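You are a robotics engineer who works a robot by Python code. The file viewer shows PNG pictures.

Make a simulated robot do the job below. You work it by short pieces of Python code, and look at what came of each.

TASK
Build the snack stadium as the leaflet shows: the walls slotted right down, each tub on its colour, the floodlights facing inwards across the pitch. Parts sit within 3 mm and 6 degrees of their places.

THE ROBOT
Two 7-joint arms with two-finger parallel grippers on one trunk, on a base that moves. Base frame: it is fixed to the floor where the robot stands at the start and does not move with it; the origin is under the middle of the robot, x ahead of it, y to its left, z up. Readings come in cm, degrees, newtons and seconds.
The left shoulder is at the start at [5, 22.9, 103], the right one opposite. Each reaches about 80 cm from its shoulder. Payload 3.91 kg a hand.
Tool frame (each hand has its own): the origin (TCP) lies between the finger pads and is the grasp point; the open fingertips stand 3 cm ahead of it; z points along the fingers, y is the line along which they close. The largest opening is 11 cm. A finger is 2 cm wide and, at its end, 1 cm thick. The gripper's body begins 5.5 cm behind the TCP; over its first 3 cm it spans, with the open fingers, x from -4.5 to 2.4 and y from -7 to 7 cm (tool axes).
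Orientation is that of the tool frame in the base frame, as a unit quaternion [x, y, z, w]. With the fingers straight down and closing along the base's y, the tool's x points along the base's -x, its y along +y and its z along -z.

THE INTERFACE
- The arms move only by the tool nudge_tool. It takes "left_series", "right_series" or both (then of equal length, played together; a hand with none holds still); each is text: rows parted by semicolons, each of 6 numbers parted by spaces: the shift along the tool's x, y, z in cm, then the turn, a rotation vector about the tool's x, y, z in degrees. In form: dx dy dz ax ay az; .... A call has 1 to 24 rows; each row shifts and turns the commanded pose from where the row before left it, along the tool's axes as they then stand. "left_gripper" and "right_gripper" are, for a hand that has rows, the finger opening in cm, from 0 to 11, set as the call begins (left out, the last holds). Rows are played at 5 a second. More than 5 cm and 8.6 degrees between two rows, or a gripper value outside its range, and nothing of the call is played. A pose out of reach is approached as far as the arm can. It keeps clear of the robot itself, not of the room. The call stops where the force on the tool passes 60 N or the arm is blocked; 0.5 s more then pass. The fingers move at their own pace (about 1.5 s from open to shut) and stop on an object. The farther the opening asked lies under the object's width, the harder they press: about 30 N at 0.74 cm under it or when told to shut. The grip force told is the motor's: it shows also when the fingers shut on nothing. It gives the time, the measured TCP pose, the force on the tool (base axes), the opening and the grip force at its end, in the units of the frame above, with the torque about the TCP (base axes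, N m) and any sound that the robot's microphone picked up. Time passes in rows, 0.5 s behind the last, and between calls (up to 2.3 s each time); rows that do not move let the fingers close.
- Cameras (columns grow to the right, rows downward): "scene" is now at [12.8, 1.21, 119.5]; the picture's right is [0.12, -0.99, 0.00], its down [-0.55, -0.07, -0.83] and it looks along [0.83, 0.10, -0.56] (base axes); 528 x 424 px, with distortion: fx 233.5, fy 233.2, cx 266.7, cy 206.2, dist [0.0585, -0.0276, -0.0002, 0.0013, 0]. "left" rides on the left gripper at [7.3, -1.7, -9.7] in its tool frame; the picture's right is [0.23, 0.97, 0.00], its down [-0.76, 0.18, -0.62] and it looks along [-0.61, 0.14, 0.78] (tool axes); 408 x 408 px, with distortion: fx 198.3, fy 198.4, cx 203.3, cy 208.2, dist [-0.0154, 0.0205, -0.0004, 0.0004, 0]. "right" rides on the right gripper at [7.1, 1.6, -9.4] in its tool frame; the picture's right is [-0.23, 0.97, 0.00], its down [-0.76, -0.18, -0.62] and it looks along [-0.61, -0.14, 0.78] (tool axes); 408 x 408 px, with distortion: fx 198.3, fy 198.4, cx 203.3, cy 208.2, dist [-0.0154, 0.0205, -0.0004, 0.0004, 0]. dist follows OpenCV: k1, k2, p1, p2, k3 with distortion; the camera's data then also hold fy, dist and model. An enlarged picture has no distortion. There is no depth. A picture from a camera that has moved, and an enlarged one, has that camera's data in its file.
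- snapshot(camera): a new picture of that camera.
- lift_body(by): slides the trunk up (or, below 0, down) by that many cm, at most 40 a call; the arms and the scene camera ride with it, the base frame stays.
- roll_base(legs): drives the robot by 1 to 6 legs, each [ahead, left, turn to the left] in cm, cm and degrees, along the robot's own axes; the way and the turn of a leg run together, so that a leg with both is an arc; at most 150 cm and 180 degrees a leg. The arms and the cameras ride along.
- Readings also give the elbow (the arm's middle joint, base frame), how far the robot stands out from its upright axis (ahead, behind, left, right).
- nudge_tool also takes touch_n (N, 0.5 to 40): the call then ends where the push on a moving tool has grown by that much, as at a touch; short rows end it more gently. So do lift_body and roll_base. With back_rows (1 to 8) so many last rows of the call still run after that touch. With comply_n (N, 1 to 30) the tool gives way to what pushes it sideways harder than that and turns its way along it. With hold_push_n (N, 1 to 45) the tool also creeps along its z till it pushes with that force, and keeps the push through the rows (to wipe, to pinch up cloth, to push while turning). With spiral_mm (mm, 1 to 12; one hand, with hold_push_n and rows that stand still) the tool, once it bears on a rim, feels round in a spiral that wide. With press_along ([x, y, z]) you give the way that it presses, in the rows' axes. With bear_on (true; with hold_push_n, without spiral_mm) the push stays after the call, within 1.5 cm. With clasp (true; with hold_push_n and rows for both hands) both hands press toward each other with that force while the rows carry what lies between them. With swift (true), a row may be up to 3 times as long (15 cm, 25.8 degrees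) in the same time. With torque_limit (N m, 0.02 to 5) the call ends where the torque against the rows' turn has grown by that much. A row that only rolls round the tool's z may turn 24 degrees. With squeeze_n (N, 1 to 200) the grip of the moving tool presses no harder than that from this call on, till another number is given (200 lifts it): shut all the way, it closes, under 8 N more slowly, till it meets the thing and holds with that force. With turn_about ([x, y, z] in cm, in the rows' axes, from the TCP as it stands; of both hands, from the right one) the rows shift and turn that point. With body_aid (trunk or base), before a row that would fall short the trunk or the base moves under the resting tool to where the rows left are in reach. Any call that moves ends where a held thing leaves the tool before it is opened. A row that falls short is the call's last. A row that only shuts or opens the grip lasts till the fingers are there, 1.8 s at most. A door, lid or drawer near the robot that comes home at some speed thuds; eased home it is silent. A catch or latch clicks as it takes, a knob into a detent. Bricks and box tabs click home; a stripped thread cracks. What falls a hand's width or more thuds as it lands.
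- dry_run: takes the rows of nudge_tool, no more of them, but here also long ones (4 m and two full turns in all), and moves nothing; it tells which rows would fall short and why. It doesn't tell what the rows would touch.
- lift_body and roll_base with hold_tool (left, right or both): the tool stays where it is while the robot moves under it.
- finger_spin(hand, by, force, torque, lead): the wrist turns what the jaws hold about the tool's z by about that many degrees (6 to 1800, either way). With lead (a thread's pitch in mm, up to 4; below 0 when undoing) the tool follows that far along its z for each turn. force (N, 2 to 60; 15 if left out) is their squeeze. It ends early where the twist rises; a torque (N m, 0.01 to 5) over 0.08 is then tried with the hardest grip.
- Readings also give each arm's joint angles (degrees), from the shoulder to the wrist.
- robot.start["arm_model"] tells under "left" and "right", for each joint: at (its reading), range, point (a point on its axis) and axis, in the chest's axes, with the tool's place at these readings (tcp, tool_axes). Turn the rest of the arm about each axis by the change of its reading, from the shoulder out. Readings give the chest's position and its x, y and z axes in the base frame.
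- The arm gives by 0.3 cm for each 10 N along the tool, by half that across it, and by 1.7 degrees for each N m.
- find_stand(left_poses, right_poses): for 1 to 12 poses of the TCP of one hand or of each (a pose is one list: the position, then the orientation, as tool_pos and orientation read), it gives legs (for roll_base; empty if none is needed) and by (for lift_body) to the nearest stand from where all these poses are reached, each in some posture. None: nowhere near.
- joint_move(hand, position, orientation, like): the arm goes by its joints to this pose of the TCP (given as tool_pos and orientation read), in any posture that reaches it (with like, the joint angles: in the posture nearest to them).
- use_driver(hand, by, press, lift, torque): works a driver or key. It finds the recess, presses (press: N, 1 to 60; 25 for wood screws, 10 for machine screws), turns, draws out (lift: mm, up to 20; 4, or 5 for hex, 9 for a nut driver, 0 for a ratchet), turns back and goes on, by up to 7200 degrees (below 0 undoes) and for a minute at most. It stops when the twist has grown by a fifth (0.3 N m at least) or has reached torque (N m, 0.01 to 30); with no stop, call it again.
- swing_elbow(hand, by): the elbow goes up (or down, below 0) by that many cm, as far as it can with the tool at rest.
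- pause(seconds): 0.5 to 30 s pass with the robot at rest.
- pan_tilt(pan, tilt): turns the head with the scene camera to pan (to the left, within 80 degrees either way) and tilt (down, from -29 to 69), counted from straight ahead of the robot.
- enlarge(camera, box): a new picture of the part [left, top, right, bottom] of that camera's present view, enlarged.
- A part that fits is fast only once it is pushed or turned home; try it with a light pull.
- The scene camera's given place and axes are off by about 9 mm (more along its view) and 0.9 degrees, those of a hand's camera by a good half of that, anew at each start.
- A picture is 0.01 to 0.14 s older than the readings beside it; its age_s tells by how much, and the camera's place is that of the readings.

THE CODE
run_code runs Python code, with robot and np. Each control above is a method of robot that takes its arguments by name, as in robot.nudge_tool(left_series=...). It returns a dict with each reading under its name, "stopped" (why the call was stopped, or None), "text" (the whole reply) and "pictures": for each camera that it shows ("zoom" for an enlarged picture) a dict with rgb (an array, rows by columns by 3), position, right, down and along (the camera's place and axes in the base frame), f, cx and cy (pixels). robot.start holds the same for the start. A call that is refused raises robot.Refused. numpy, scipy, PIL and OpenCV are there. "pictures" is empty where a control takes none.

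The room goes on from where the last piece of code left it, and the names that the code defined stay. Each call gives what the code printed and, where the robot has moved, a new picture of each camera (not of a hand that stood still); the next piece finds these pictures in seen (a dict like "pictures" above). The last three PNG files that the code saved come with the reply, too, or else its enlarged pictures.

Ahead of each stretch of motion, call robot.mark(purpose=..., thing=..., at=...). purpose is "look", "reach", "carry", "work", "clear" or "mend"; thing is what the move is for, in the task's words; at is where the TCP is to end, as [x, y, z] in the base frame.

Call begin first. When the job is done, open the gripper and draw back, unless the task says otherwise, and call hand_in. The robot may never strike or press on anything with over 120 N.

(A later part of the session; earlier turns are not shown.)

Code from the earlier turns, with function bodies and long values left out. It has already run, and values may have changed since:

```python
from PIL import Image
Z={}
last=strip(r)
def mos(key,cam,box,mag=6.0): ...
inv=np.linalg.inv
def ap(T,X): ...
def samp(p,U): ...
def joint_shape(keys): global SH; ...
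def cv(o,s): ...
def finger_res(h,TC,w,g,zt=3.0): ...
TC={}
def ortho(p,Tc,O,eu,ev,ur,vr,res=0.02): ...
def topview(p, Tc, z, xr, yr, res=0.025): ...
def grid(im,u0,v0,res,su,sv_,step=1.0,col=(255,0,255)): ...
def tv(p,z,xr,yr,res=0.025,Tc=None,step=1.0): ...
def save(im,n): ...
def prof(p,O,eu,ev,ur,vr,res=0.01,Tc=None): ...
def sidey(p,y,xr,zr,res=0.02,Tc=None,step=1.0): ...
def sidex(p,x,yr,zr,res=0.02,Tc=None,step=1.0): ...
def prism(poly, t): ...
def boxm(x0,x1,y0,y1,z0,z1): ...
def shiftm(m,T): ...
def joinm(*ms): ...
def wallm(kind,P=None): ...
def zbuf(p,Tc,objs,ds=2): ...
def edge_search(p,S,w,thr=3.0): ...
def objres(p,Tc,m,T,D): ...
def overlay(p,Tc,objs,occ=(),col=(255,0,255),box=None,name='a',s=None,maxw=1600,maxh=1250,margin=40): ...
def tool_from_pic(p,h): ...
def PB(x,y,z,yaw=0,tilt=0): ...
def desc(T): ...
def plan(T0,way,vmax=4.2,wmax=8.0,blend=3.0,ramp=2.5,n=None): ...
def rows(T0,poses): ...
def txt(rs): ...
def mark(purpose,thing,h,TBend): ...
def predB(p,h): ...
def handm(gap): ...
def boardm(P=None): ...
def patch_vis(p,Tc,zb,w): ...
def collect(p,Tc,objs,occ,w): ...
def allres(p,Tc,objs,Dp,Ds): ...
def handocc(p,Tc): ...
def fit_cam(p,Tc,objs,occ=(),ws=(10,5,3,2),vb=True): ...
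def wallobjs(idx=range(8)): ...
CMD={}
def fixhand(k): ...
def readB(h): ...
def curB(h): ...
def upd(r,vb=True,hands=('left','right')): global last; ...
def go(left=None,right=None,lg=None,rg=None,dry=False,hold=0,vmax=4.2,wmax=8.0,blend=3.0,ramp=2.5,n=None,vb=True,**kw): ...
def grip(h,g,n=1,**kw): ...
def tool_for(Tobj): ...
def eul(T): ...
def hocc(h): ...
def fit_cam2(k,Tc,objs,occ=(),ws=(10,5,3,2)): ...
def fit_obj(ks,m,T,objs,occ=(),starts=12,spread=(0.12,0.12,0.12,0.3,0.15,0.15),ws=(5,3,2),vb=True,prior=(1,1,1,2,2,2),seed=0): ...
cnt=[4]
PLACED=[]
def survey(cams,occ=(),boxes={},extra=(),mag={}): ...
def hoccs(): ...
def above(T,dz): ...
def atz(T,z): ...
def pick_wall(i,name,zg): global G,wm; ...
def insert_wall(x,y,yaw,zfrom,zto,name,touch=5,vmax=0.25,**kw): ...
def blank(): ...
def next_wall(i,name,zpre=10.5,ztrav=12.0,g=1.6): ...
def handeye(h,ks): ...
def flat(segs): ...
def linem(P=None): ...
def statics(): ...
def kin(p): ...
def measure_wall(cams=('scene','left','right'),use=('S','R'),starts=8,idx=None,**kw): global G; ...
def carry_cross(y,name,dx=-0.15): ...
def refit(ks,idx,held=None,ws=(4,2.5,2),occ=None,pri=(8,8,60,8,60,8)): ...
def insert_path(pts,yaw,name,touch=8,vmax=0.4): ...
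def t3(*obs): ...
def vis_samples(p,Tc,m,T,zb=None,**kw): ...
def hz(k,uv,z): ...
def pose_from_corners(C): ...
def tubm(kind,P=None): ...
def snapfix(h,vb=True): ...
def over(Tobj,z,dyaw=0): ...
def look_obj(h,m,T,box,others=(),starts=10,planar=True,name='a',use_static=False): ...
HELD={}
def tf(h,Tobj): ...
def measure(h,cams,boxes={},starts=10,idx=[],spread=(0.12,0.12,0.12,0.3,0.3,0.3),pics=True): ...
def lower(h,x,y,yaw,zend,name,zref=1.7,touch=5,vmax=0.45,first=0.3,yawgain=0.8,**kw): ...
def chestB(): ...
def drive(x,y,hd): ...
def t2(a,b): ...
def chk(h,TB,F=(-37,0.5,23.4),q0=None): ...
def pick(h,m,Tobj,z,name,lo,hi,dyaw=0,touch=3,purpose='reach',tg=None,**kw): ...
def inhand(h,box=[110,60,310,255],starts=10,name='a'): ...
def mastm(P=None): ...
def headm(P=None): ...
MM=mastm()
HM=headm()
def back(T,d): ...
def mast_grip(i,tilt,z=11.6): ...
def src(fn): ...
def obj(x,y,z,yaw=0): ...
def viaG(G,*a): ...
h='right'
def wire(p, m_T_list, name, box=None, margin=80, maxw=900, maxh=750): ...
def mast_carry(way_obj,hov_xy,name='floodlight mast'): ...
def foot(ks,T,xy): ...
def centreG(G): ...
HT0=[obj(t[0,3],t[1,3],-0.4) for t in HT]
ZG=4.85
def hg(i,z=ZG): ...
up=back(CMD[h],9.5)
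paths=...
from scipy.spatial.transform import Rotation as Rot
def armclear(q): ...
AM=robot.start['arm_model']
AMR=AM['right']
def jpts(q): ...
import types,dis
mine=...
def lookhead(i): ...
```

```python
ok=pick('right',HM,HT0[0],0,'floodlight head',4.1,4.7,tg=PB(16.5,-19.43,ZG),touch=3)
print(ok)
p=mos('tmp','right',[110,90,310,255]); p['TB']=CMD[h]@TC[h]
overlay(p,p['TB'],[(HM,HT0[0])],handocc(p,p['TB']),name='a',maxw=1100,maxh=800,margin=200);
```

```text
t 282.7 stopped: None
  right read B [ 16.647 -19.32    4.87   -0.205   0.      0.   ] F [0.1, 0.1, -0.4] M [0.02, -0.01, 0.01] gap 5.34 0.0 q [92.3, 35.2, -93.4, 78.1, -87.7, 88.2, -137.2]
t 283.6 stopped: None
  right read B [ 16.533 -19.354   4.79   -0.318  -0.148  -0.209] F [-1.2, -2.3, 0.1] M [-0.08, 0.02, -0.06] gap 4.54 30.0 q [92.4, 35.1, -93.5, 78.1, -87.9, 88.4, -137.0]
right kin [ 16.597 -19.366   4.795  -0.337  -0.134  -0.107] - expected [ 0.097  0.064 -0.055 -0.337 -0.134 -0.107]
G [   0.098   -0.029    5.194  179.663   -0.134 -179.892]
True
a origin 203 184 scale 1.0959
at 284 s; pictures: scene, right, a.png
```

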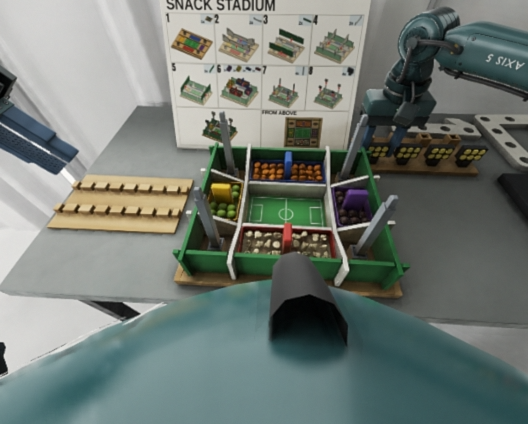

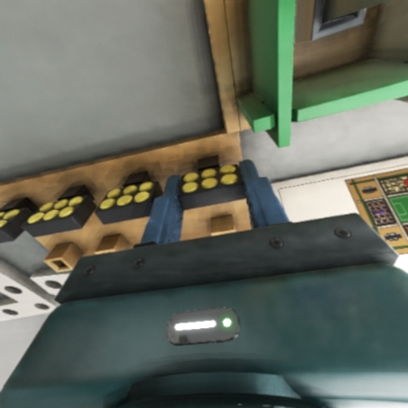

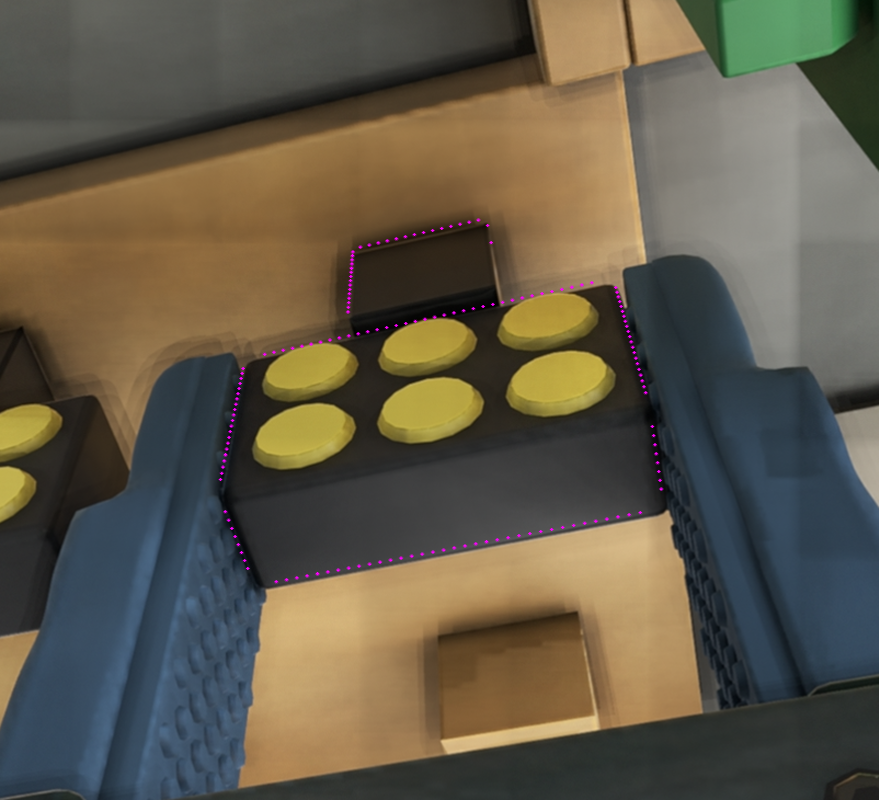

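```python
HELD[h][1]=centreG(HELD[h][1])
def head_carry(way_obj,xy,yaw,wmax=6):
    hov=tf(h,obj(xy[0],xy[1],17.2,yaw)); mark('carry','floodlight head',h,hov)
    r=go(right=[above(CMD[h],3.0)],vmax=1.2,ramp=1.5,touch_n=None) if False else go(right=[above(CMD[h],3.0)],vmax=1.2,ramp=1.5)
    if r['stopped'] or r['right_finger_gap']<4.0 or abs(r['right_ft_force'][2])>4: return False
    r=go(right=[tf(h,obj(*w)) for w in way_obj]+[hov],vmax=3.2,wmax=wmax,ramp=4,blend=2.5)
    return not r['stopped']
ok=head_carry([(16.4,-19.3,14),(15.5,-14,19),(13,7,19.3),(8.5,11.5,19.0)],(8.5,11.5),0)
snapfix(h)
ks=survey(['scene','right','left'],[(HM,CMD[h]@HELD[h][1])]+hoccs(),boxes={'scene':[140,40,420,305],'right':[0,0,408,255],'left':[0,0,240,408]})
for k,n in zip(ks,'abc'):
    p=Z[k]; overlay(p,p['TB'],[(HM,CMD[h]@HELD[h][1]),PLACED[12]],statics()[:14]+([hocc(h)] if p['cam']!=h else handocc(p,p['TB'])),name=n,maxw=1100,maxh=750,margin=100)
```

```text
t 284.8 stopped: None
  right read B [ 16.563 -19.282   7.83   -0.318  -0.113   0.017] F [-0.2, -0.3, 0.6] M [-0.03, -0.01, 0.0] gap 4.54 30.0 q [95.0, 34.9, -92.1, 77.5, -86.3, 91.5, -137.4]
t 289.1 stopped: None
  right read B [ 8.645 11.161 22.54   0.021 -0.046  0.47 ] F [0.1, -0.8, 0.2] M [0.01, 0.02, 0.02] gap 4.54 29.7 q [113.4, -10.0, -89.6, 52.9, -69.0, 100.2, -115.4]
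right kin [ 8.799 11.293 22.739  0.142 -0.072  0.67 ] - expected [ 0.213 -0.207  0.344  0.142  0.062  0.67 ]
S61 cam n 9 6706 med 0.33 shift(B) [ 0.007 -0.023 -0.235] rot(B) [ 0.021 -0.001  0.016]
R61 cam n 8 4486 med 0.48 shift(B) [-0.033  0.077 -0.175] rot(B) [-0.061  0.054 -0.056]
right vision - expected [-0.045  0.058 -0.181 -0.056  0.054 -0.061]
right at [ 8.754 11.351 22.557  0.087 -0.018  0.609]
L61 cam n 5 4880 med 0.42 shift(B) [ 0.004 -0.01   0.011] rot(B) [ 0.002 -0.015 -0.012]
left vision - expected [ 0.005 -0.011  0.013 -0.012 -0.015  0.001]
left at [ -3.983  32.21   16.997   4.283   2.986 -35.232]
a origin 255 35 scale 0.8731
b origin 963 571 scale 0.9753
c origin 0 854 scale 1.2346
at 289 s; pictures: scene, right, a.png, b.png, c.png
```

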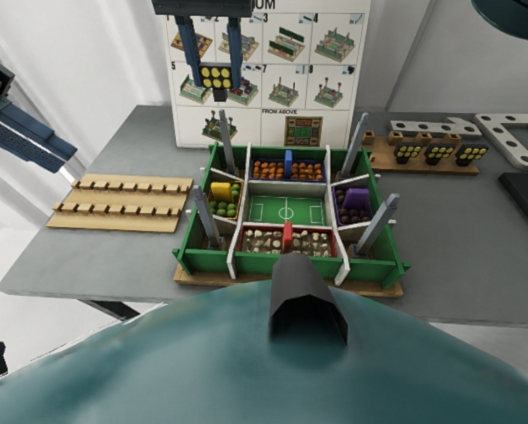

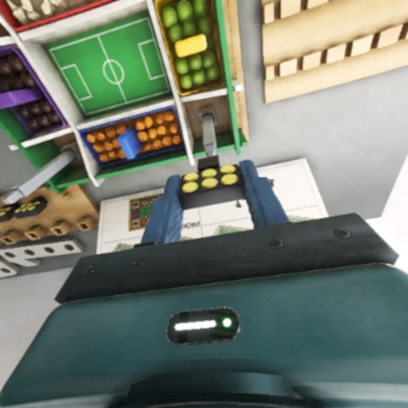

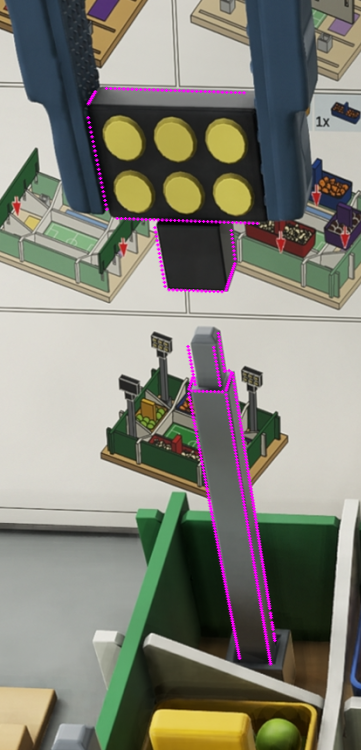

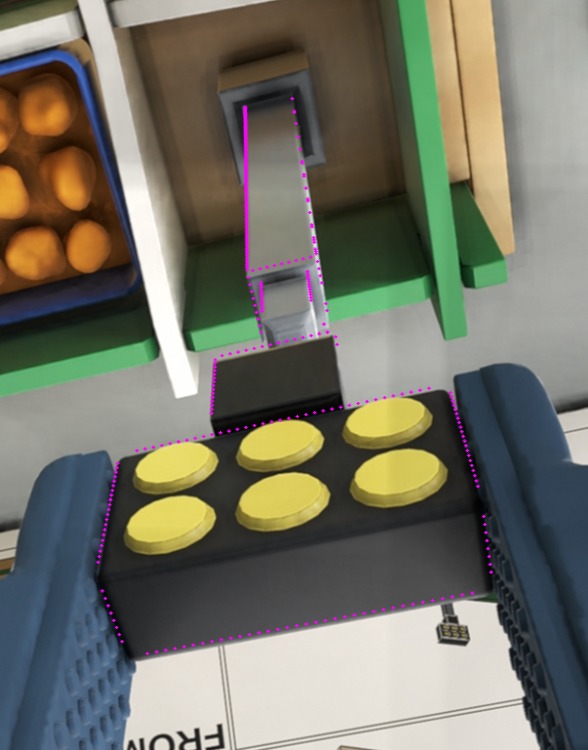

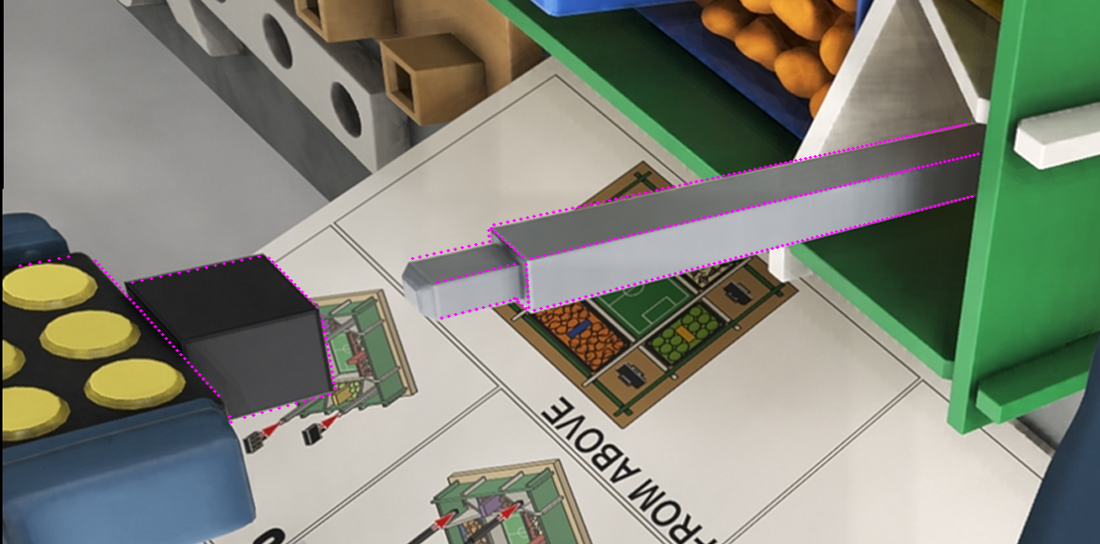

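```python
def fit_pair(ks,mi,idx=None,pics=True):
    T=fit_obj(ks,HM,CMD[h]@HELD[h][1],statics(),hoccs(),starts=6,vb=2,spread=(0.08,0.08,0.08,0.3,0.3,0.3))
    Tm=fit_obj(ks,MM,PLACED[mi][1],statics()[:2+mi]+statics()[3+mi:]+[(HM,T)],hoccs(),starts=6,vb=2,spread=(0.05,0.05,0.03,0.3,0.3,0.3)); PLACED[mi]=(MM,Tm)
    T=refit(ks,idx or [mi],(HM,T),ws=(3,2),pri=(8,8,8,8,8,8))
    for k in ks:
        if Z[k]['cam']==h: fixhand(k)
    HELD[h][1]=inv(CMD[h])@T; Tm=PLACED[mi][1]; top=ap(Tm,[0,0,15.2])
    print('G',eul(HELD[h][1])); print('tenon',top.round(3),'head',eul(T),'head in mast',eul(inv(Tm)@T))
    if pics:
        ims=[wire(Z[k],[([-.89,-.89,0],[.89,.89,1.7],T),([-.4,-.4,14],[.4,.4,15.5],Tm),([-.6,-.6,13],[.6,.6,14],Tm)],None,maxw=520,maxh=600,margin=40) for k in ks]
        Image.fromarray(np.hstack([np.pad(i,((0,601-i.shape[0]),(0,6),(0,0))) for i in ims])).save('a.png')
    return T,top
T,top=fit_pair(ks,12,[12,13,14,15])
```

```text
['S61', 'R61', 'L61'] 2016 [437. 941. 637.] [ 8.643 11.363 17.367 -0.241  1.4    0.043]
   ['S61', 'R61', 'L61'] 2016 [436. 944. 636.] [ 8.644 11.363 17.367 -0.234  1.397  0.05 ]
   ['S61', 'R61', 'L61'] 4872 [1219. 1088. 2566.] [ 8.532 11.526  0.01   0.476 -0.185 -0.105]
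   ['S61', 'R61', 'L61'] 4872 [1219. 1087. 2566.] [ 8.532 11.527  0.01   0.476 -0.185 -0.105]
refit med 0.27
 placed 12 [ 8.533 11.531  0.003  0.495 -0.131  0.001]
 placed 13 [  8.438 -11.457   0.012  -0.19   -0.006   0.051]
 placed 14 [-8.47  11.401  0.008 -0.222 -0.026 -0.34 ]
 placed 15 [ -8.445 -11.593   0.018   0.006  -0.507  -0.332]
 held [ 8.65  11.331 17.379 -0.26   0.896  0.067]
right vision - expected [-0.05  -0.032  0.039 -0.007 -0.133  0.083]
right at [ 8.705 11.319 22.596  0.079 -0.152  0.692]
G [   0.068   -0.051    5.216 -179.648   -1.044  179.374]
tenon [ 8.499 11.53  15.203] head [ 8.65  11.331 17.379 -0.26   0.896  0.067] head in mast [ 0.155 -0.201 17.376 -0.755  1.027  0.064]
at 289 s; pictures: a.png
```

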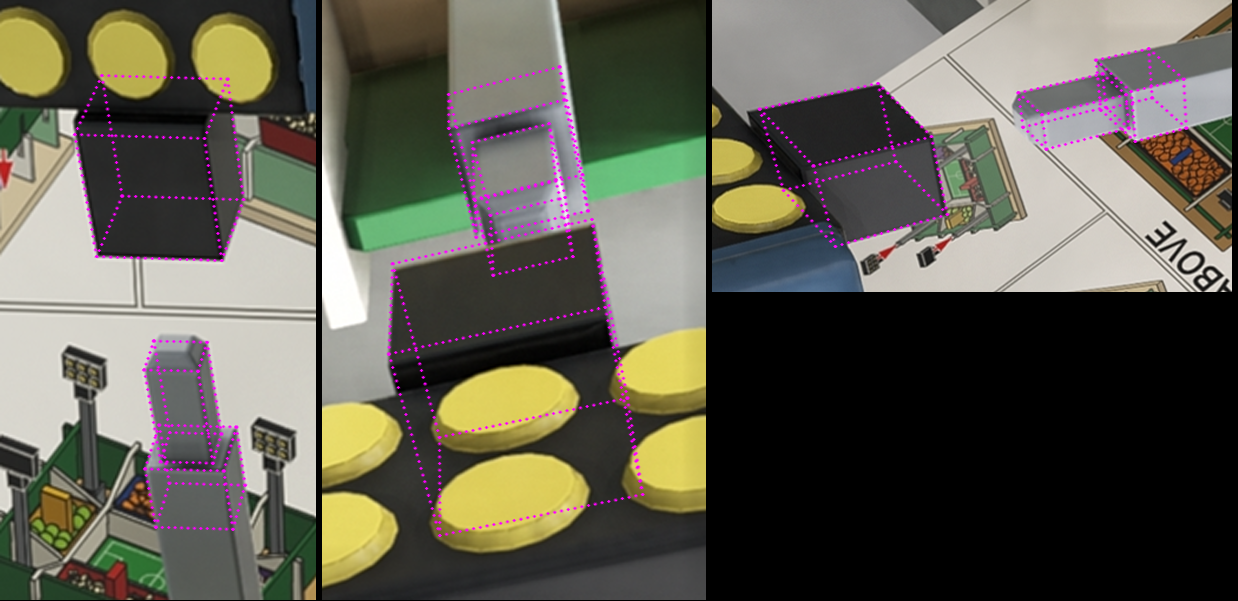

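```python
r=lower(h,top[0],top[1],0,13.6,'floodlight head',zref=0.3,touch=5,vmax=0.4,first=0.5)
ks=survey(['scene','right','left'],[(HM,CMD[h]@HELD[h][1])]+hoccs(),boxes={'scene':[140,40,420,305],'right':[0,0,408,255],'left':[0,0,240,408]})
T,top=fit_pair(ks,12)
```

```text
t 291.8 stopped: stopped in row 11 (right hand): the force on the tool changed by as much as was asked; the commanded pose now lies on the row's line, as far along as the tool got
  right read B [ 8.393 11.576 19.16   0.021 -0.046  0.47 ] F [-1.0, -0.3, -0.5] M [0.01, -0.02, 0.03] gap 4.54 29.9 q [110.3, -8.8, -91.1, 57.7, -70.6, 96.6, -112.8]
  >> ["stopped in row 11 (right hand): the force on the tool changed by as much as was asked; the commanded pose now lies on the row's line, as far along as the tool got"]
  !! pose from readings right 0.38
right kin [ 8.439 11.528 19.31   0.071 -0.017  0.747] - expected [ 0.046 -0.047  0.15   0.05   0.029  0.276]
obj est [ 8.372 11.546 14.093 -0.267  1.031  0.121]
S62 cam n 8 6683 med 0.29 shift(B) [ 0.003 -0.001 -0.003] rot(B) [ 0.006  0.002 -0.004]
R62 cam n 14 4140 med 0.41 shift(B) [-0.041  0.101 -0.104] rot(B) [-0.102 -0.188  0.018]
right vision - expected [-0.005  0.084 -0.077  0.019 -0.188 -0.102]
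right at [ 8.434 11.612 19.233  0.09  -0.205  0.645]
L62 cam n 0 4793 med 0.35 shift(B) [-0.012  0.011 -0.003] rot(B) [0.001 0.    0.01 ]
left vision - expected [-0.011  0.013 -0.004  0.01   0.     0.002]
left at [ -3.994  32.222  16.994   4.293   2.987 -35.23 ]
   ['S62', 'R62', 'L62'] 1931 [471. 757. 703.] [ 8.425 11.605 14.022 -0.582  0.277 -0.177]
   ['S62', 'R62', 'L62'] 1927 [471. 754. 702.] [ 8.424 11.605 14.022 -0.578  0.296 -0.167]
   ['S62', 'R62', 'L62'] 3919 [ 926. 1012. 1980.] [ 8.538 11.528  0.003  0.383 -0.238 -0.143]
   ['S62', 'R62', 'L62'] 3913 [ 940.  996. 1978.] [ 8.533 11.53   0.003  0.495 -0.197 -0.123]
refit med 0.29
 placed 12 [ 8.534 11.532  0.003  0.387 -0.187 -0.104]
 held [ 8.421 11.608 14.021 -0.552  0.376 -0.145]
right vision - expected [ 0.007  0.001 -0.006 -0.004  0.019 -0.007]
right at [ 8.441 11.614 19.227  0.086 -0.187  0.638]
G [   0.037   -0.063    5.206 -179.356   -0.556  179.215]
tenon [ 8.484 11.56  15.203] head [ 8.421 11.608 14.021 -0.552  0.376 -0.145] head in mast [-0.067  0.051 14.019 -0.938  0.565 -0.044]
at 292 s; pictures: scene, right, a.png
```

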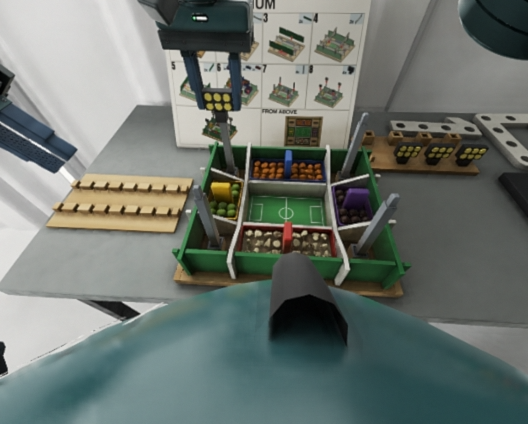

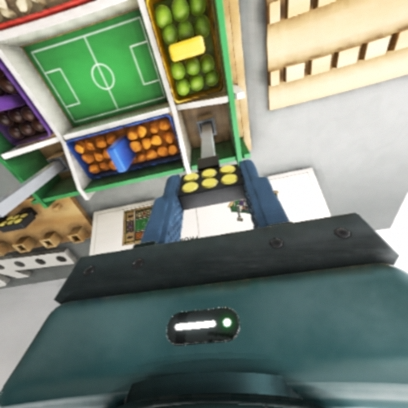

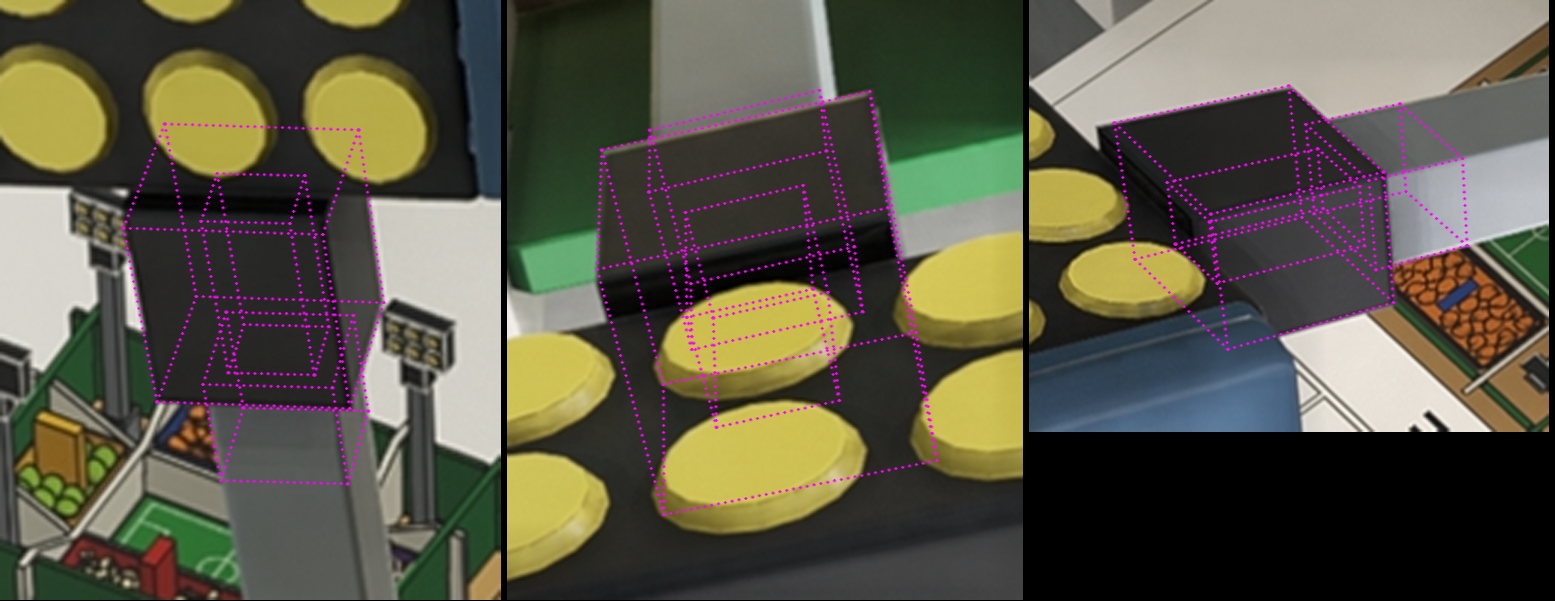

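```python
PLACED.append((HM,T.copy()))
up=above(CMD[h],5.0)
mark('clear','floodlight head',h,up)
grip(h,5.4)
mark('reach','floodlight head',h,hg(1,9))
r=go(right=[above(CMD[h],5.3),PB(14.5,-6,24),PB(16.5,-25.7,20),hg(1,9)],vmax=4.0,wmax=6,ramp=3.5,blend=2.0)
snapfix(h)
def lookhead(i):
    cnt[0]+=1; k='R'+str(cnt[0]); p=mos(k,'right',[60,20,350,255]); CMD[h]=kin(p); p['TB']=CMD[h]@TC[h]
    others=[(HM,HT0[j]) for j in range(i+1,4)]
    T1=fit_obj([k],HM,HT0[i],others,starts=10,vb=3,spread=(0.15,0.15,0,0,0,0),prior=(1,1,8,8,8,8))
    overlay(p,p['TB'],[(HM,T1)],others+handocc(p,p['TB']),name='a',maxw=1100,maxh=700,margin=260)
    print('hand',desc(CMD[h]),'head in hand',eul(inv(CMD[h])@T1)); return T1
Th=lookhead(1)
```

```text
t 292.3 stopped: None
  right read B [ 8.39  11.585 19.15   0.021 -0.046  0.47 ] F [0.3, -0.9, 0.6] M [0.01, 0.01, -0.02] gap 5.44 0.1 q [110.3, -8.8, -91.1, 57.7, -70.6, 96.6, -112.8]
t 296.1 stopped: None
  right read B [ 16.487 -25.797   9.27    0.134   0.29   -0.39 ] F [0.4, -0.2, -0.3] M [-0.01, 0.02, 0.01] gap 5.44 0.1 q [99.6, 41.7, -96.6, 76.8, -83.2, 91.9, -145.6]
right kin [ 16.675 -25.812   9.292   0.171   0.19   -0.227] - expected [ 0.161 -0.007  0.292  0.171  0.19  -0.227]
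   ['R63'] 1049 [1049.] [ 16.553 -25.735  -0.378  -0.457   0.924  -0.011]
   ['R63'] 1048 [1048.] [ 16.551 -25.736  -0.378  -0.457   0.951  -0.014]
   ['R63'] 1021 [1021.] [ 16.629 -25.745  -0.353  -0.473  -0.234  -0.144]
a origin 488 435 scale 0.9079
hand [ 16.675 -25.812   9.292   0.171   0.19   -0.227] head in hand [   0.09     0.116    9.67  -179.375   -0.737 -179.783]
at 296 s; pictures: scene, right, a.png
```

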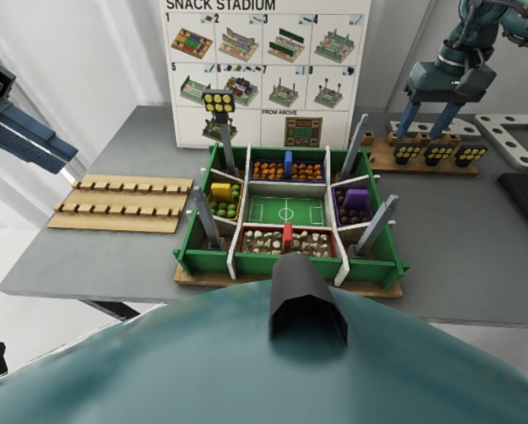

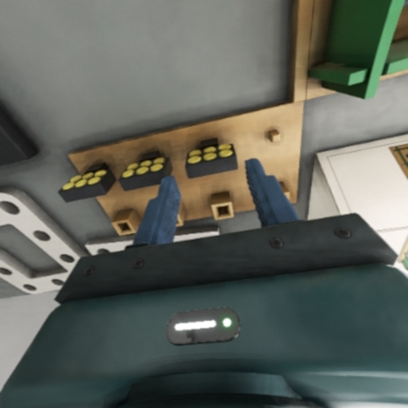

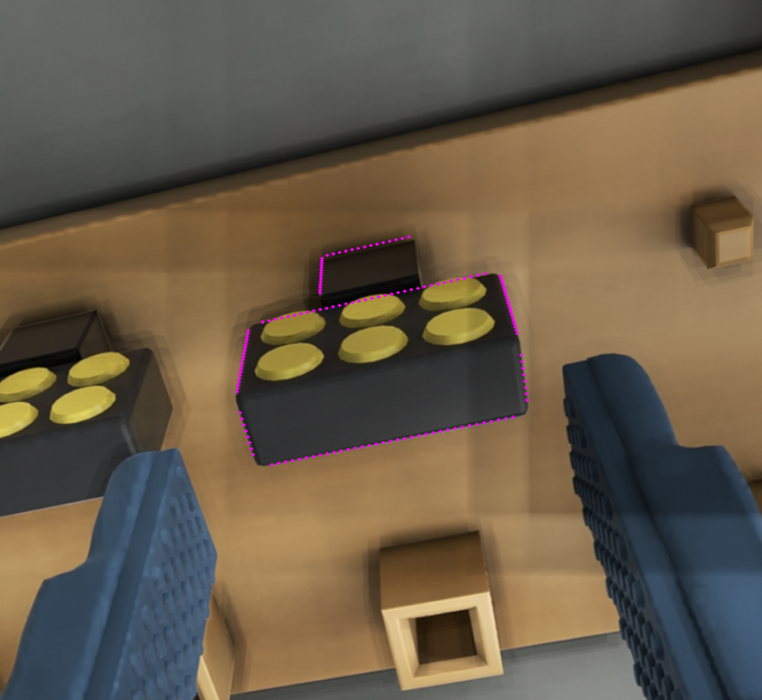

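```python
BXH={'scene':[140,40,420,305],'right':[0,0,408,255],'left':[0,0,240,408]}
ok=pick('right',HM,obj(16.6,-25.76,-0.4),0,'floodlight head',4.1,4.7,tg=PB(16.58,-25.77,ZG),touch=3)
HELD[h][1]=centreG(HELD[h][1])
if ok and head_carry([(16.4,-25.6,13),(13,-19,18.8),(8.45,-11.46,18.8)],(8.45,-11.46),0):
    snapfix(h)
    ks=survey(['scene','right','left'],[(HM,CMD[h]@HELD[h][1])]+hoccs(),boxes=BXH)
    T,top=fit_pair(ks,13,[12,13,16])
```

```text
t 298.5 stopped: None
  right read B [ 16.5   -25.876   4.72    0.134   0.29   -0.39 ] F [0.2, -0.1, -0.1] M [0.04, 0.01, 0.03] gap 5.44 0.0 q [95.0, 42.1, -97.7, 77.7, -85.7, 87.0, -145.2]
t 299.5 stopped: None
  right read B [ 16.449 -25.777   4.65    0.134   0.307  -0.277] F [-0.9, -0.3, -0.2] M [-0.02, 0.01, 0.04] gap 4.5 30.1 q [95.0, 42.2, -97.5, 77.8, -85.5, 87.0, -145.2]
right kin [ 16.457 -25.822   4.925   0.175   0.176   0.036] - expected [-0.123 -0.052  0.075  0.175  0.176  0.036]
G [  -0.16     0.058    5.325 -179.825    0.177  179.965]
t 300.6 stopped: None
  right read B [ 16.45  -25.881   7.73    0.134   0.307  -0.277] F [0.1, 0.3, 0.2] M [0.01, 0.03, 0.01] gap 4.5 29.8 q [97.6, 42.0, -96.2, 77.2, -84.3, 90.4, -145.5]
t 303.8 stopped: None
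  right read B [  8.378 -11.52   22.35   -0.318   0.113  -0.017] F [-0.2, -0.9, 0.0] M [-0.02, -0.04, 0.0] gap 4.5 30.5 q [116.3, 29.9, -94.0, 87.8, -67.4, 100.0, -120.8]
right kin [  8.496 -11.513  22.43   -0.296   0.033   0.073] - expected [ 0.189 -0.053 -0.095 -0.296 -0.143  0.073]
S64 cam n 12 6829 med 0.30 shift(B) [ 0.003  0.001 -0.008] rot(B) [-0.006  0.003  0.003]
R64 cam n 0 3169 med 0.33 shift(B) [-0.14   0.091  0.051] rot(B) [ 0.007 -0.002  0.057]
right vision - expected [-0.138  0.1    0.051  0.057 -0.002  0.007]
right at [  8.358 -11.413  22.482  -0.239   0.031   0.08 ]
L64 cam n 12 4971 med 0.35 shift(B) [0.009 0.004 0.007] rot(B) [-0.002  0.003 -0.008]
left vision - expected [ 0.008  0.003  0.006 -0.008  0.004 -0.002]
left at [ -3.985  32.225  17.      4.285   2.99  -35.232]
   ['S64', 'R64', 'L64'] 1284 [448. 837.] [  8.45  -11.435  17.238  -1.602  -0.038  -0.235]
   ['S64', 'R64', 'L64'] 1282 [464. 818.] [  8.425 -11.422  17.248  -1.057   0.037  -0.081]
   ['S64', 'R64', 'L64'] 5199 [1438. 1744. 2017.] [  8.452 -11.477   0.009  -0.055  -0.073  -0.044]
   ['S64', 'R64', 'L64'] 5199 [1438. 1744. 2017.] [  8.452 -11.477   0.009  -0.055  -0.073  -0.045]
refit med 0.27
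 placed 12 [ 8.492 11.535  0.003  0.393  0.047  0.024]
 placed 13 [  8.448 -11.471   0.009   0.005  -0.068  -0.011]
 placed 16 [ 8.42  11.581 14.03  -0.506  0.318 -0.085]
 held [  8.43  -11.432  17.243  -1.336  -0.024  -0.105]
right vision - expected [-0.005 -0.007 -0.003 -0.003 -0.018  0.015]
right at [  8.352 -11.419  22.479  -0.242   0.013   0.096]
G [  -0.079   -0.021    5.235 -178.906    0.039  179.799]
tenon [  8.43  -11.468  15.209] head [  8.43  -11.432  17.243  -1.336  -0.024  -0.105] head in mast [ 0.003  0.036 17.234 -1.341  0.045 -0.096]
at 304 s; pictures: scene, right, a.png
```

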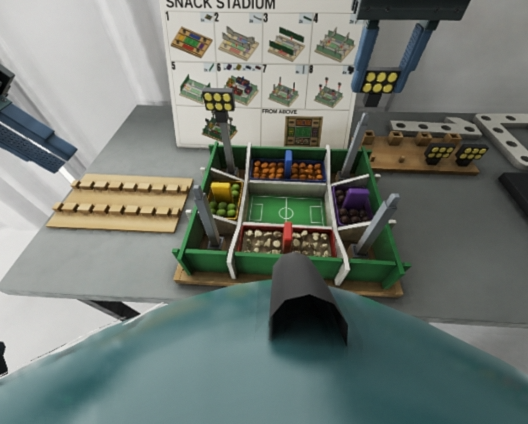

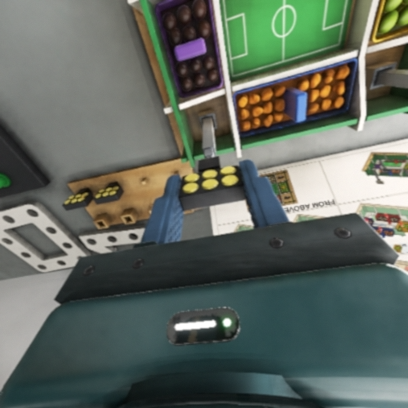

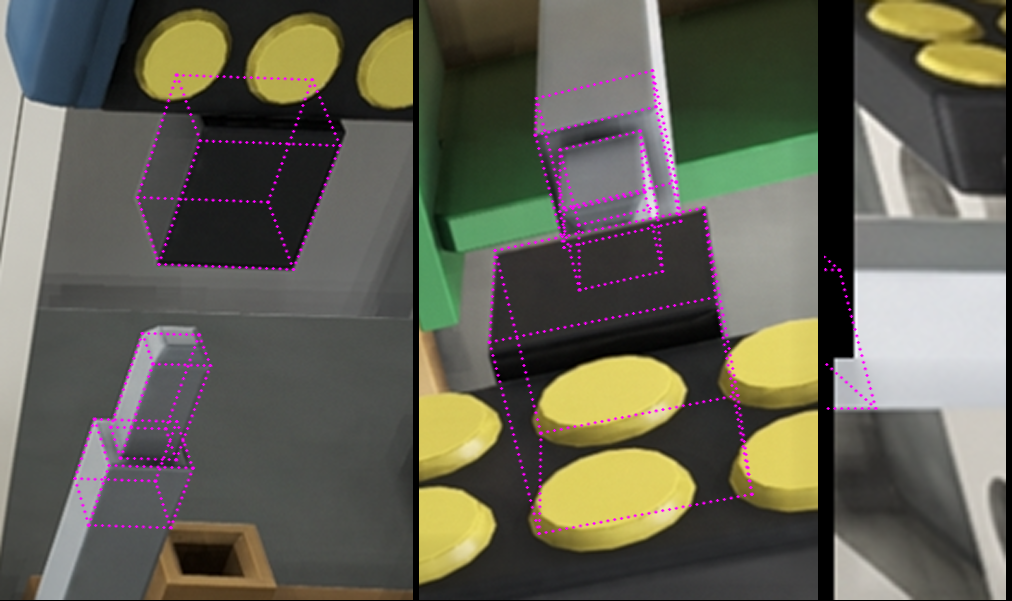

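```python
r=lower(h,top[0],top[1],0,13.6,'floodlight head',zref=0.3,touch=5,vmax=0.4,first=0.5,yawgain=0.5)
ks=survey(['scene','right','left'],[(HM,CMD[h]@HELD[h][1])]+hoccs(),boxes=BXH)
T,top=fit_pair(ks,13)
```

```text
t 306.4 stopped: stopped in row 11 (right hand): the force on the tool changed by as much as was asked; the commanded pose now lies on the row's line, as far along as the tool got
  right read B [  8.247 -11.434  19.29    0.135   0.097  -0.13 ] F [0.1, 0.8, 1.0] M [0.0, -0.02, 0.01] gap 4.5 29.3 q [113.2, 31.2, -94.9, 91.3, -69.9, 96.9, -120.0]
  >> ["stopped in row 11 (right hand): the force on the tool changed by as much as was asked; the commanded pose now lies on the row's line, as far along as the tool got"]
  !! pose from readings right 0.47
right kin [  8.42  -11.365  19.271   0.285   0.104   0.096] - expected [ 0.173  0.069 -0.019  0.15   0.007  0.226]
obj est [  8.49  -11.377  14.036  -0.809   0.067  -0.107]
S65 cam n 12 6754 med 0.30 shift(B) [-0.009 -0.    -0.004] rot(B) [ 0.005 -0.006 -0.   ]
R65 cam n 0 2856 med 0.33 shift(B) [-0.15  -0.035 -0.036] rot(B) [ 0.002 -0.156 -0.02 ]
right vision - expected [-0.121 -0.038 -0.015 -0.02  -0.156  0.001]
right at [  8.299 -11.403  19.256   0.265  -0.052   0.098]
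L65 cam n 10 4931 med 0.37 shift(B) [-0.015 -0.003 -0.012] rot(B) [ 0.    -0.005  0.007]
left vision - expected [-0.013 -0.003 -0.011  0.007 -0.005 -0.   ]
left at [ -3.999  32.223  16.988   4.292   2.985 -35.232]
   ['S65', 'R65', 'L65'] 1267 [509. 758.] [  8.386 -11.419  14.02   -1.125   0.007  -0.153]
   ['S65', 'R65', 'L65'] 1265 [509. 756.] [  8.379 -11.416  14.022  -1.082   0.079  -0.124]
   ['S65', 'R65', 'L65'] 4542 [1169. 1337. 2036.] [  8.445 -11.472   0.009  -0.211  -0.07   -0.063]
   ['S65', 'R65', 'L65'] 4542 [1169. 1336. 2036.] [  8.445 -11.472   0.009  -0.209  -0.069  -0.063]
refit med 0.27
 placed 13 [  8.444 -11.466   0.009  -0.16   -0.064  -0.055]
 held [  8.382 -11.412  14.022  -1.05    0.093  -0.137]
right vision - expected [ 0.005  0.007  0.004 -0.004  0.013 -0.022]
right at [  8.304 -11.396  19.26    0.261  -0.039   0.075]
G [  -0.074   -0.023    5.238 -178.689   -0.131  179.787]
tenon [  8.427 -11.451  15.209] head [  8.382 -11.412  14.022  -1.05    0.093  -0.137] head in mast [-0.047  0.041 14.013 -0.889  0.158 -0.084]
at 306 s; pictures: scene, right, a.png
```

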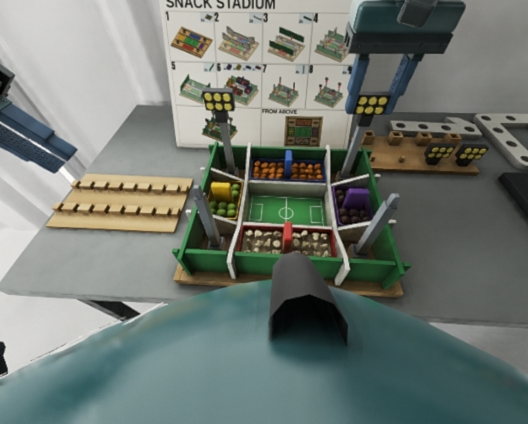

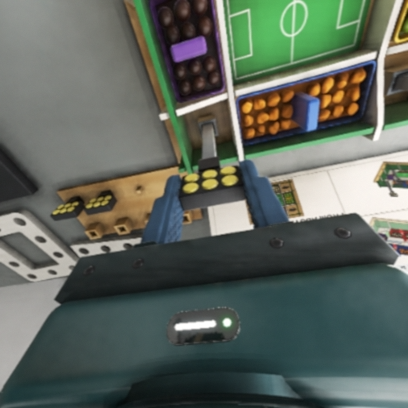

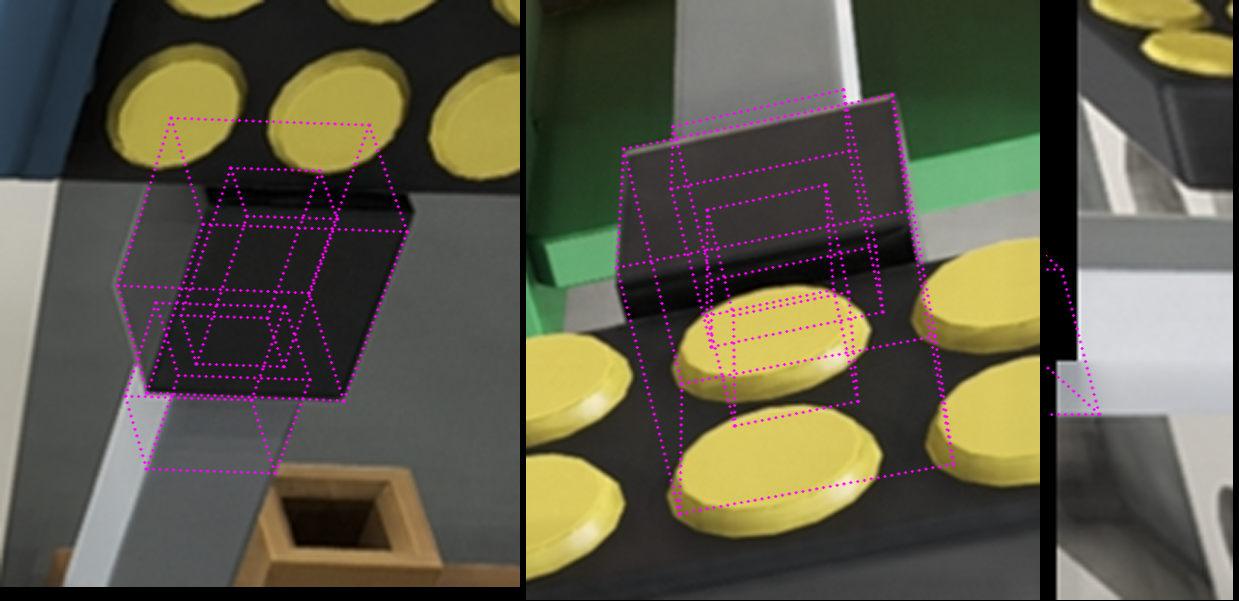

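```python
PLACED.append((HM,T.copy()))
mark('clear','floodlight head',h,above(CMD[h],5.3))
grip(h,5.4)
mark('reach','floodlight head',h,hg(2,9))
r=go(right=[above(CMD[h],5.3),PB(13,-25,24),PB(16.5,-32.15,19),hg(2,9)],vmax=4.0,wmax=6,ramp=3.5,blend=2.0)
snapfix(h)
Th=lookhead(2)
G0=inv(hg(2))@HT0[2]
W2=[(16.3,-32,10,0),(12.5,-30,16.5,-25),(1,-19,19.3,-90),(-1.5,2,19.3,-160),(-8.47,11.4,19,-180)]
r=go(right=[hg(2),hg(2,8)]+[viaG(G0,*w) for w in W2]+[viaG(G0,-8.47,11.4,14,-180)],dry=True)
```

```text
t 307.0 stopped: None
  right read B [  8.247 -11.434  19.27    0.491   0.097  -0.13 ] F [-0.5, 1.2, 0.2] M [-0.01, 0.02, -0.01] gap 5.42 0.0 q [113.2, 31.2, -94.8, 91.3, -70.0, 96.9, -120.3]
t 309.9 stopped: None
  right read B [ 16.558 -32.246   8.82   -0.092   0.176  -0.374] F [0.3, 0.3, -0.2] M [0.0, -0.04, 0.01] gap 5.42 0.0 q [101.9, 47.0, -101.0, 73.5, -81.9, 90.5, -154.5]
right kin [ 16.569 -32.163   8.894   0.142   0.208  -0.257] - expected [ 0.051  0.044 -0.106  0.142  0.208 -0.257]
   ['R66'] 1031 [1031.] [ 16.3   -32.124  -0.32   -0.376   0.983  -0.036]
   ['R66'] 1011 [1011.] [ 16.379 -32.138  -0.295  -0.414  -0.214  -0.247]
   ['R66'] 804 [804.] [ 16.468 -32.177  -0.568  -0.313   0.49    0.193]
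a origin 480 436 scale 0.9009
hand [ 16.569 -32.163   8.894   0.142   0.208  -0.257] head in hand [   0.235    0.081    9.215 -179.486   -0.777 -179.777]
29 rows; every row is in reach
at 310 s; pictures: scene, right, a.png
```

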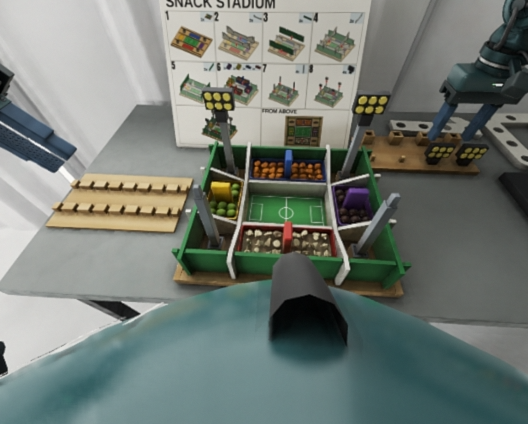

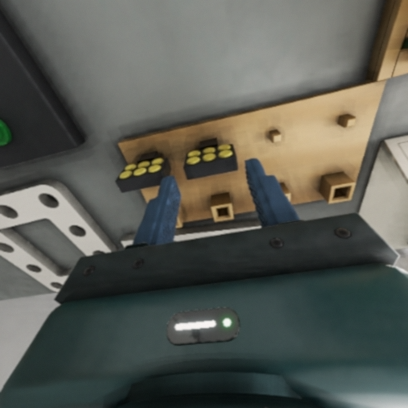

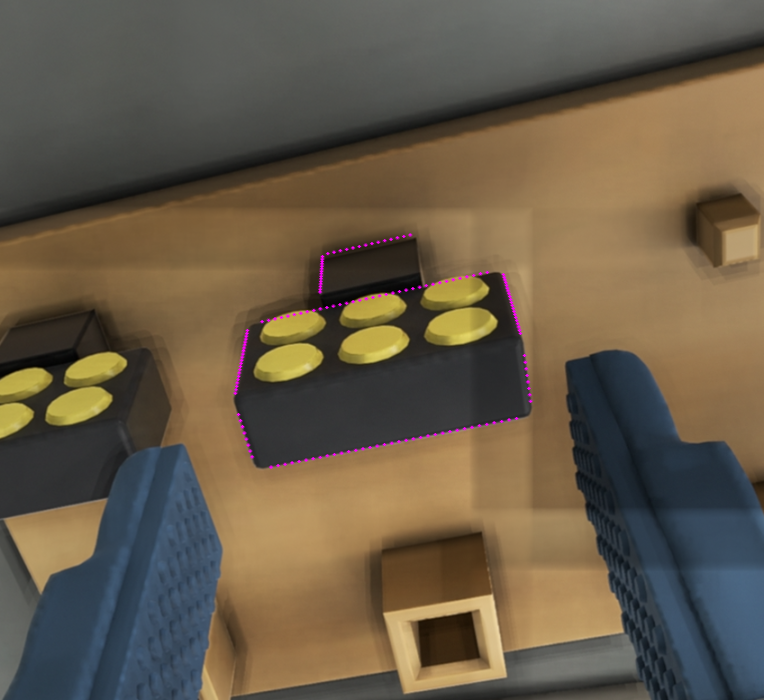

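```python
ok=pick('right',HM,obj(16.4,-32.15,-0.4),0,'floodlight head',4.1,4.7,tg=PB(16.4,-32.15,ZG+0.05),touch=3)
HELD[h][1]=centreG(HELD[h][1])
if ok and head_carry(W2,(-8.47,11.42),-180,wmax=6.5):
    snapfix(h)
    ks=survey(['scene','right','left'],[(HM,CMD[h]@HELD[h][1])]+hoccs(),boxes=BXH)
    T,top=fit_pair(ks,14,[12,13,14,16,17])
```

```text
t 312.1 stopped: None
  right read B [ 16.385 -32.194   4.97    0.021  -0.227   0.034] F [-0.5, 0.3, 0.1] M [-0.01, 0.04, 0.0] gap 5.42 0.0 q [98.0, 48.0, -101.5, 75.2, -83.5, 85.9, -153.9]
t 313.1 stopped: None
  right read B [ 16.378 -32.206   4.97    0.021  -0.113   0.017] F [0.1, -0.1, -0.7] M [-0.02, 0.02, 0.0] gap 4.52 29.6 q [98.0, 48.0, -101.5, 75.2, -83.5, 85.9, -153.9]
right kin [ 16.439 -32.144   5.069   0.174  -0.093   0.158] - expected [ 0.039  0.006  0.169  0.174 -0.093  0.158]
G [   0.048   -0.021    5.469 -179.826   -0.093  179.842]
t 314.2 stopped: None
  right read B [ 16.458 -32.193   8.04    0.021  -0.227   0.034] F [0.5, -0.4, 0.2] M [-0.03, -0.01, -0.02] gap 4.52 30.3 q [100.6, 47.7, -100.3, 74.5, -82.6, 89.5, -154.2]
t 322.1 stopped: None
  right read B [ -8.436  11.575  22.39  179.908   0.017   0.113] F [0.2, 0.2, -1.6] M [0.02, 0.01, 0.01] gap 4.52 29.6 q [141.1, -4.5, -104.1, 91.6, -37.6, 76.7, 82.3]
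right kin [  -8.497   11.68    22.62  -179.923    0.055    0.23 ] - expected [ 0.012  0.26  -0.048  0.077  0.149  0.23 ]
S67 cam n 12 6598 med 0.30 shift(B) [ 0.007 -0.009  0.029] rot(B) [0.006 0.003 0.001]
R67 cam n 7 3337 med 0.37 shift(B) [ 0.131 -0.13  -0.096] rot(B) [-0.153  0.05  -0.033]
right vision - expected [ 0.123 -0.155 -0.092 -0.033 -0.051  0.153]
right at [  -8.374   11.525   22.528 -179.956    0.005    0.383]
L67 cam n 15 4948 med 0.37 shift(B) [ 0.009 -0.006  0.008] rot(B) [ 0.002 -0.02  -0.011]
left vision - expected [ 0.012 -0.007  0.011 -0.011 -0.021  0.   ]
left at [ -3.987  32.216  16.999   4.281   2.965 -35.232]
   ['S67', 'R67', 'L67'] 1345 [428. 806. 111.] [ -8.422  11.505  17.081 179.459   0.376   0.255]
   ['S67', 'R67', 'L67'] 1258 [492. 688.  77.] [ -8.446  11.508  17.044 179.33   -0.656   0.262]
   ['S67', 'R67', 'L67'] 4377 [1056. 1233. 2087.] [-8.469 11.433 -0.009 -0.403 -0.019 -0.08 ]
   ['S67', 'R67', 'L67'] 4362 [1068. 1211. 2084.] [-8.468 11.428 -0.01  -0.347 -0.022 -0.095]
refit med 0.26
 placed 12 [ 8.52  11.537  0.003  0.437 -0.054  0.065]
 placed 13 [  8.443 -11.456   0.009  -0.071  -0.033   0.054]
 placed 14 [-8.466 11.424 -0.009 -0.401 -0.032 -0.12 ]
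 placed 16 [ 8.417 11.595 14.027 -0.466  0.236 -0.034]
 placed 17 [  8.366 -11.414  14.025  -1.036   0.098  -0.206]
 held [ -8.428  11.508  17.081 179.462   0.274   0.289]
right vision - expected [-0.007  0.005 -0.01   0.003  0.012  0.017]
right at [  -8.381   11.53    22.518 -179.954    0.017    0.4  ]
G [  -0.049   -0.016    5.437 -179.413   -0.252  179.889]
tenon [-8.475 11.456 15.191] head [ -8.428  11.508  17.081 179.462   0.274   0.289] head in mast [  0.047   0.048  17.09  179.862   0.242   0.168]
at 322 s; pictures: scene, right, a.png
```

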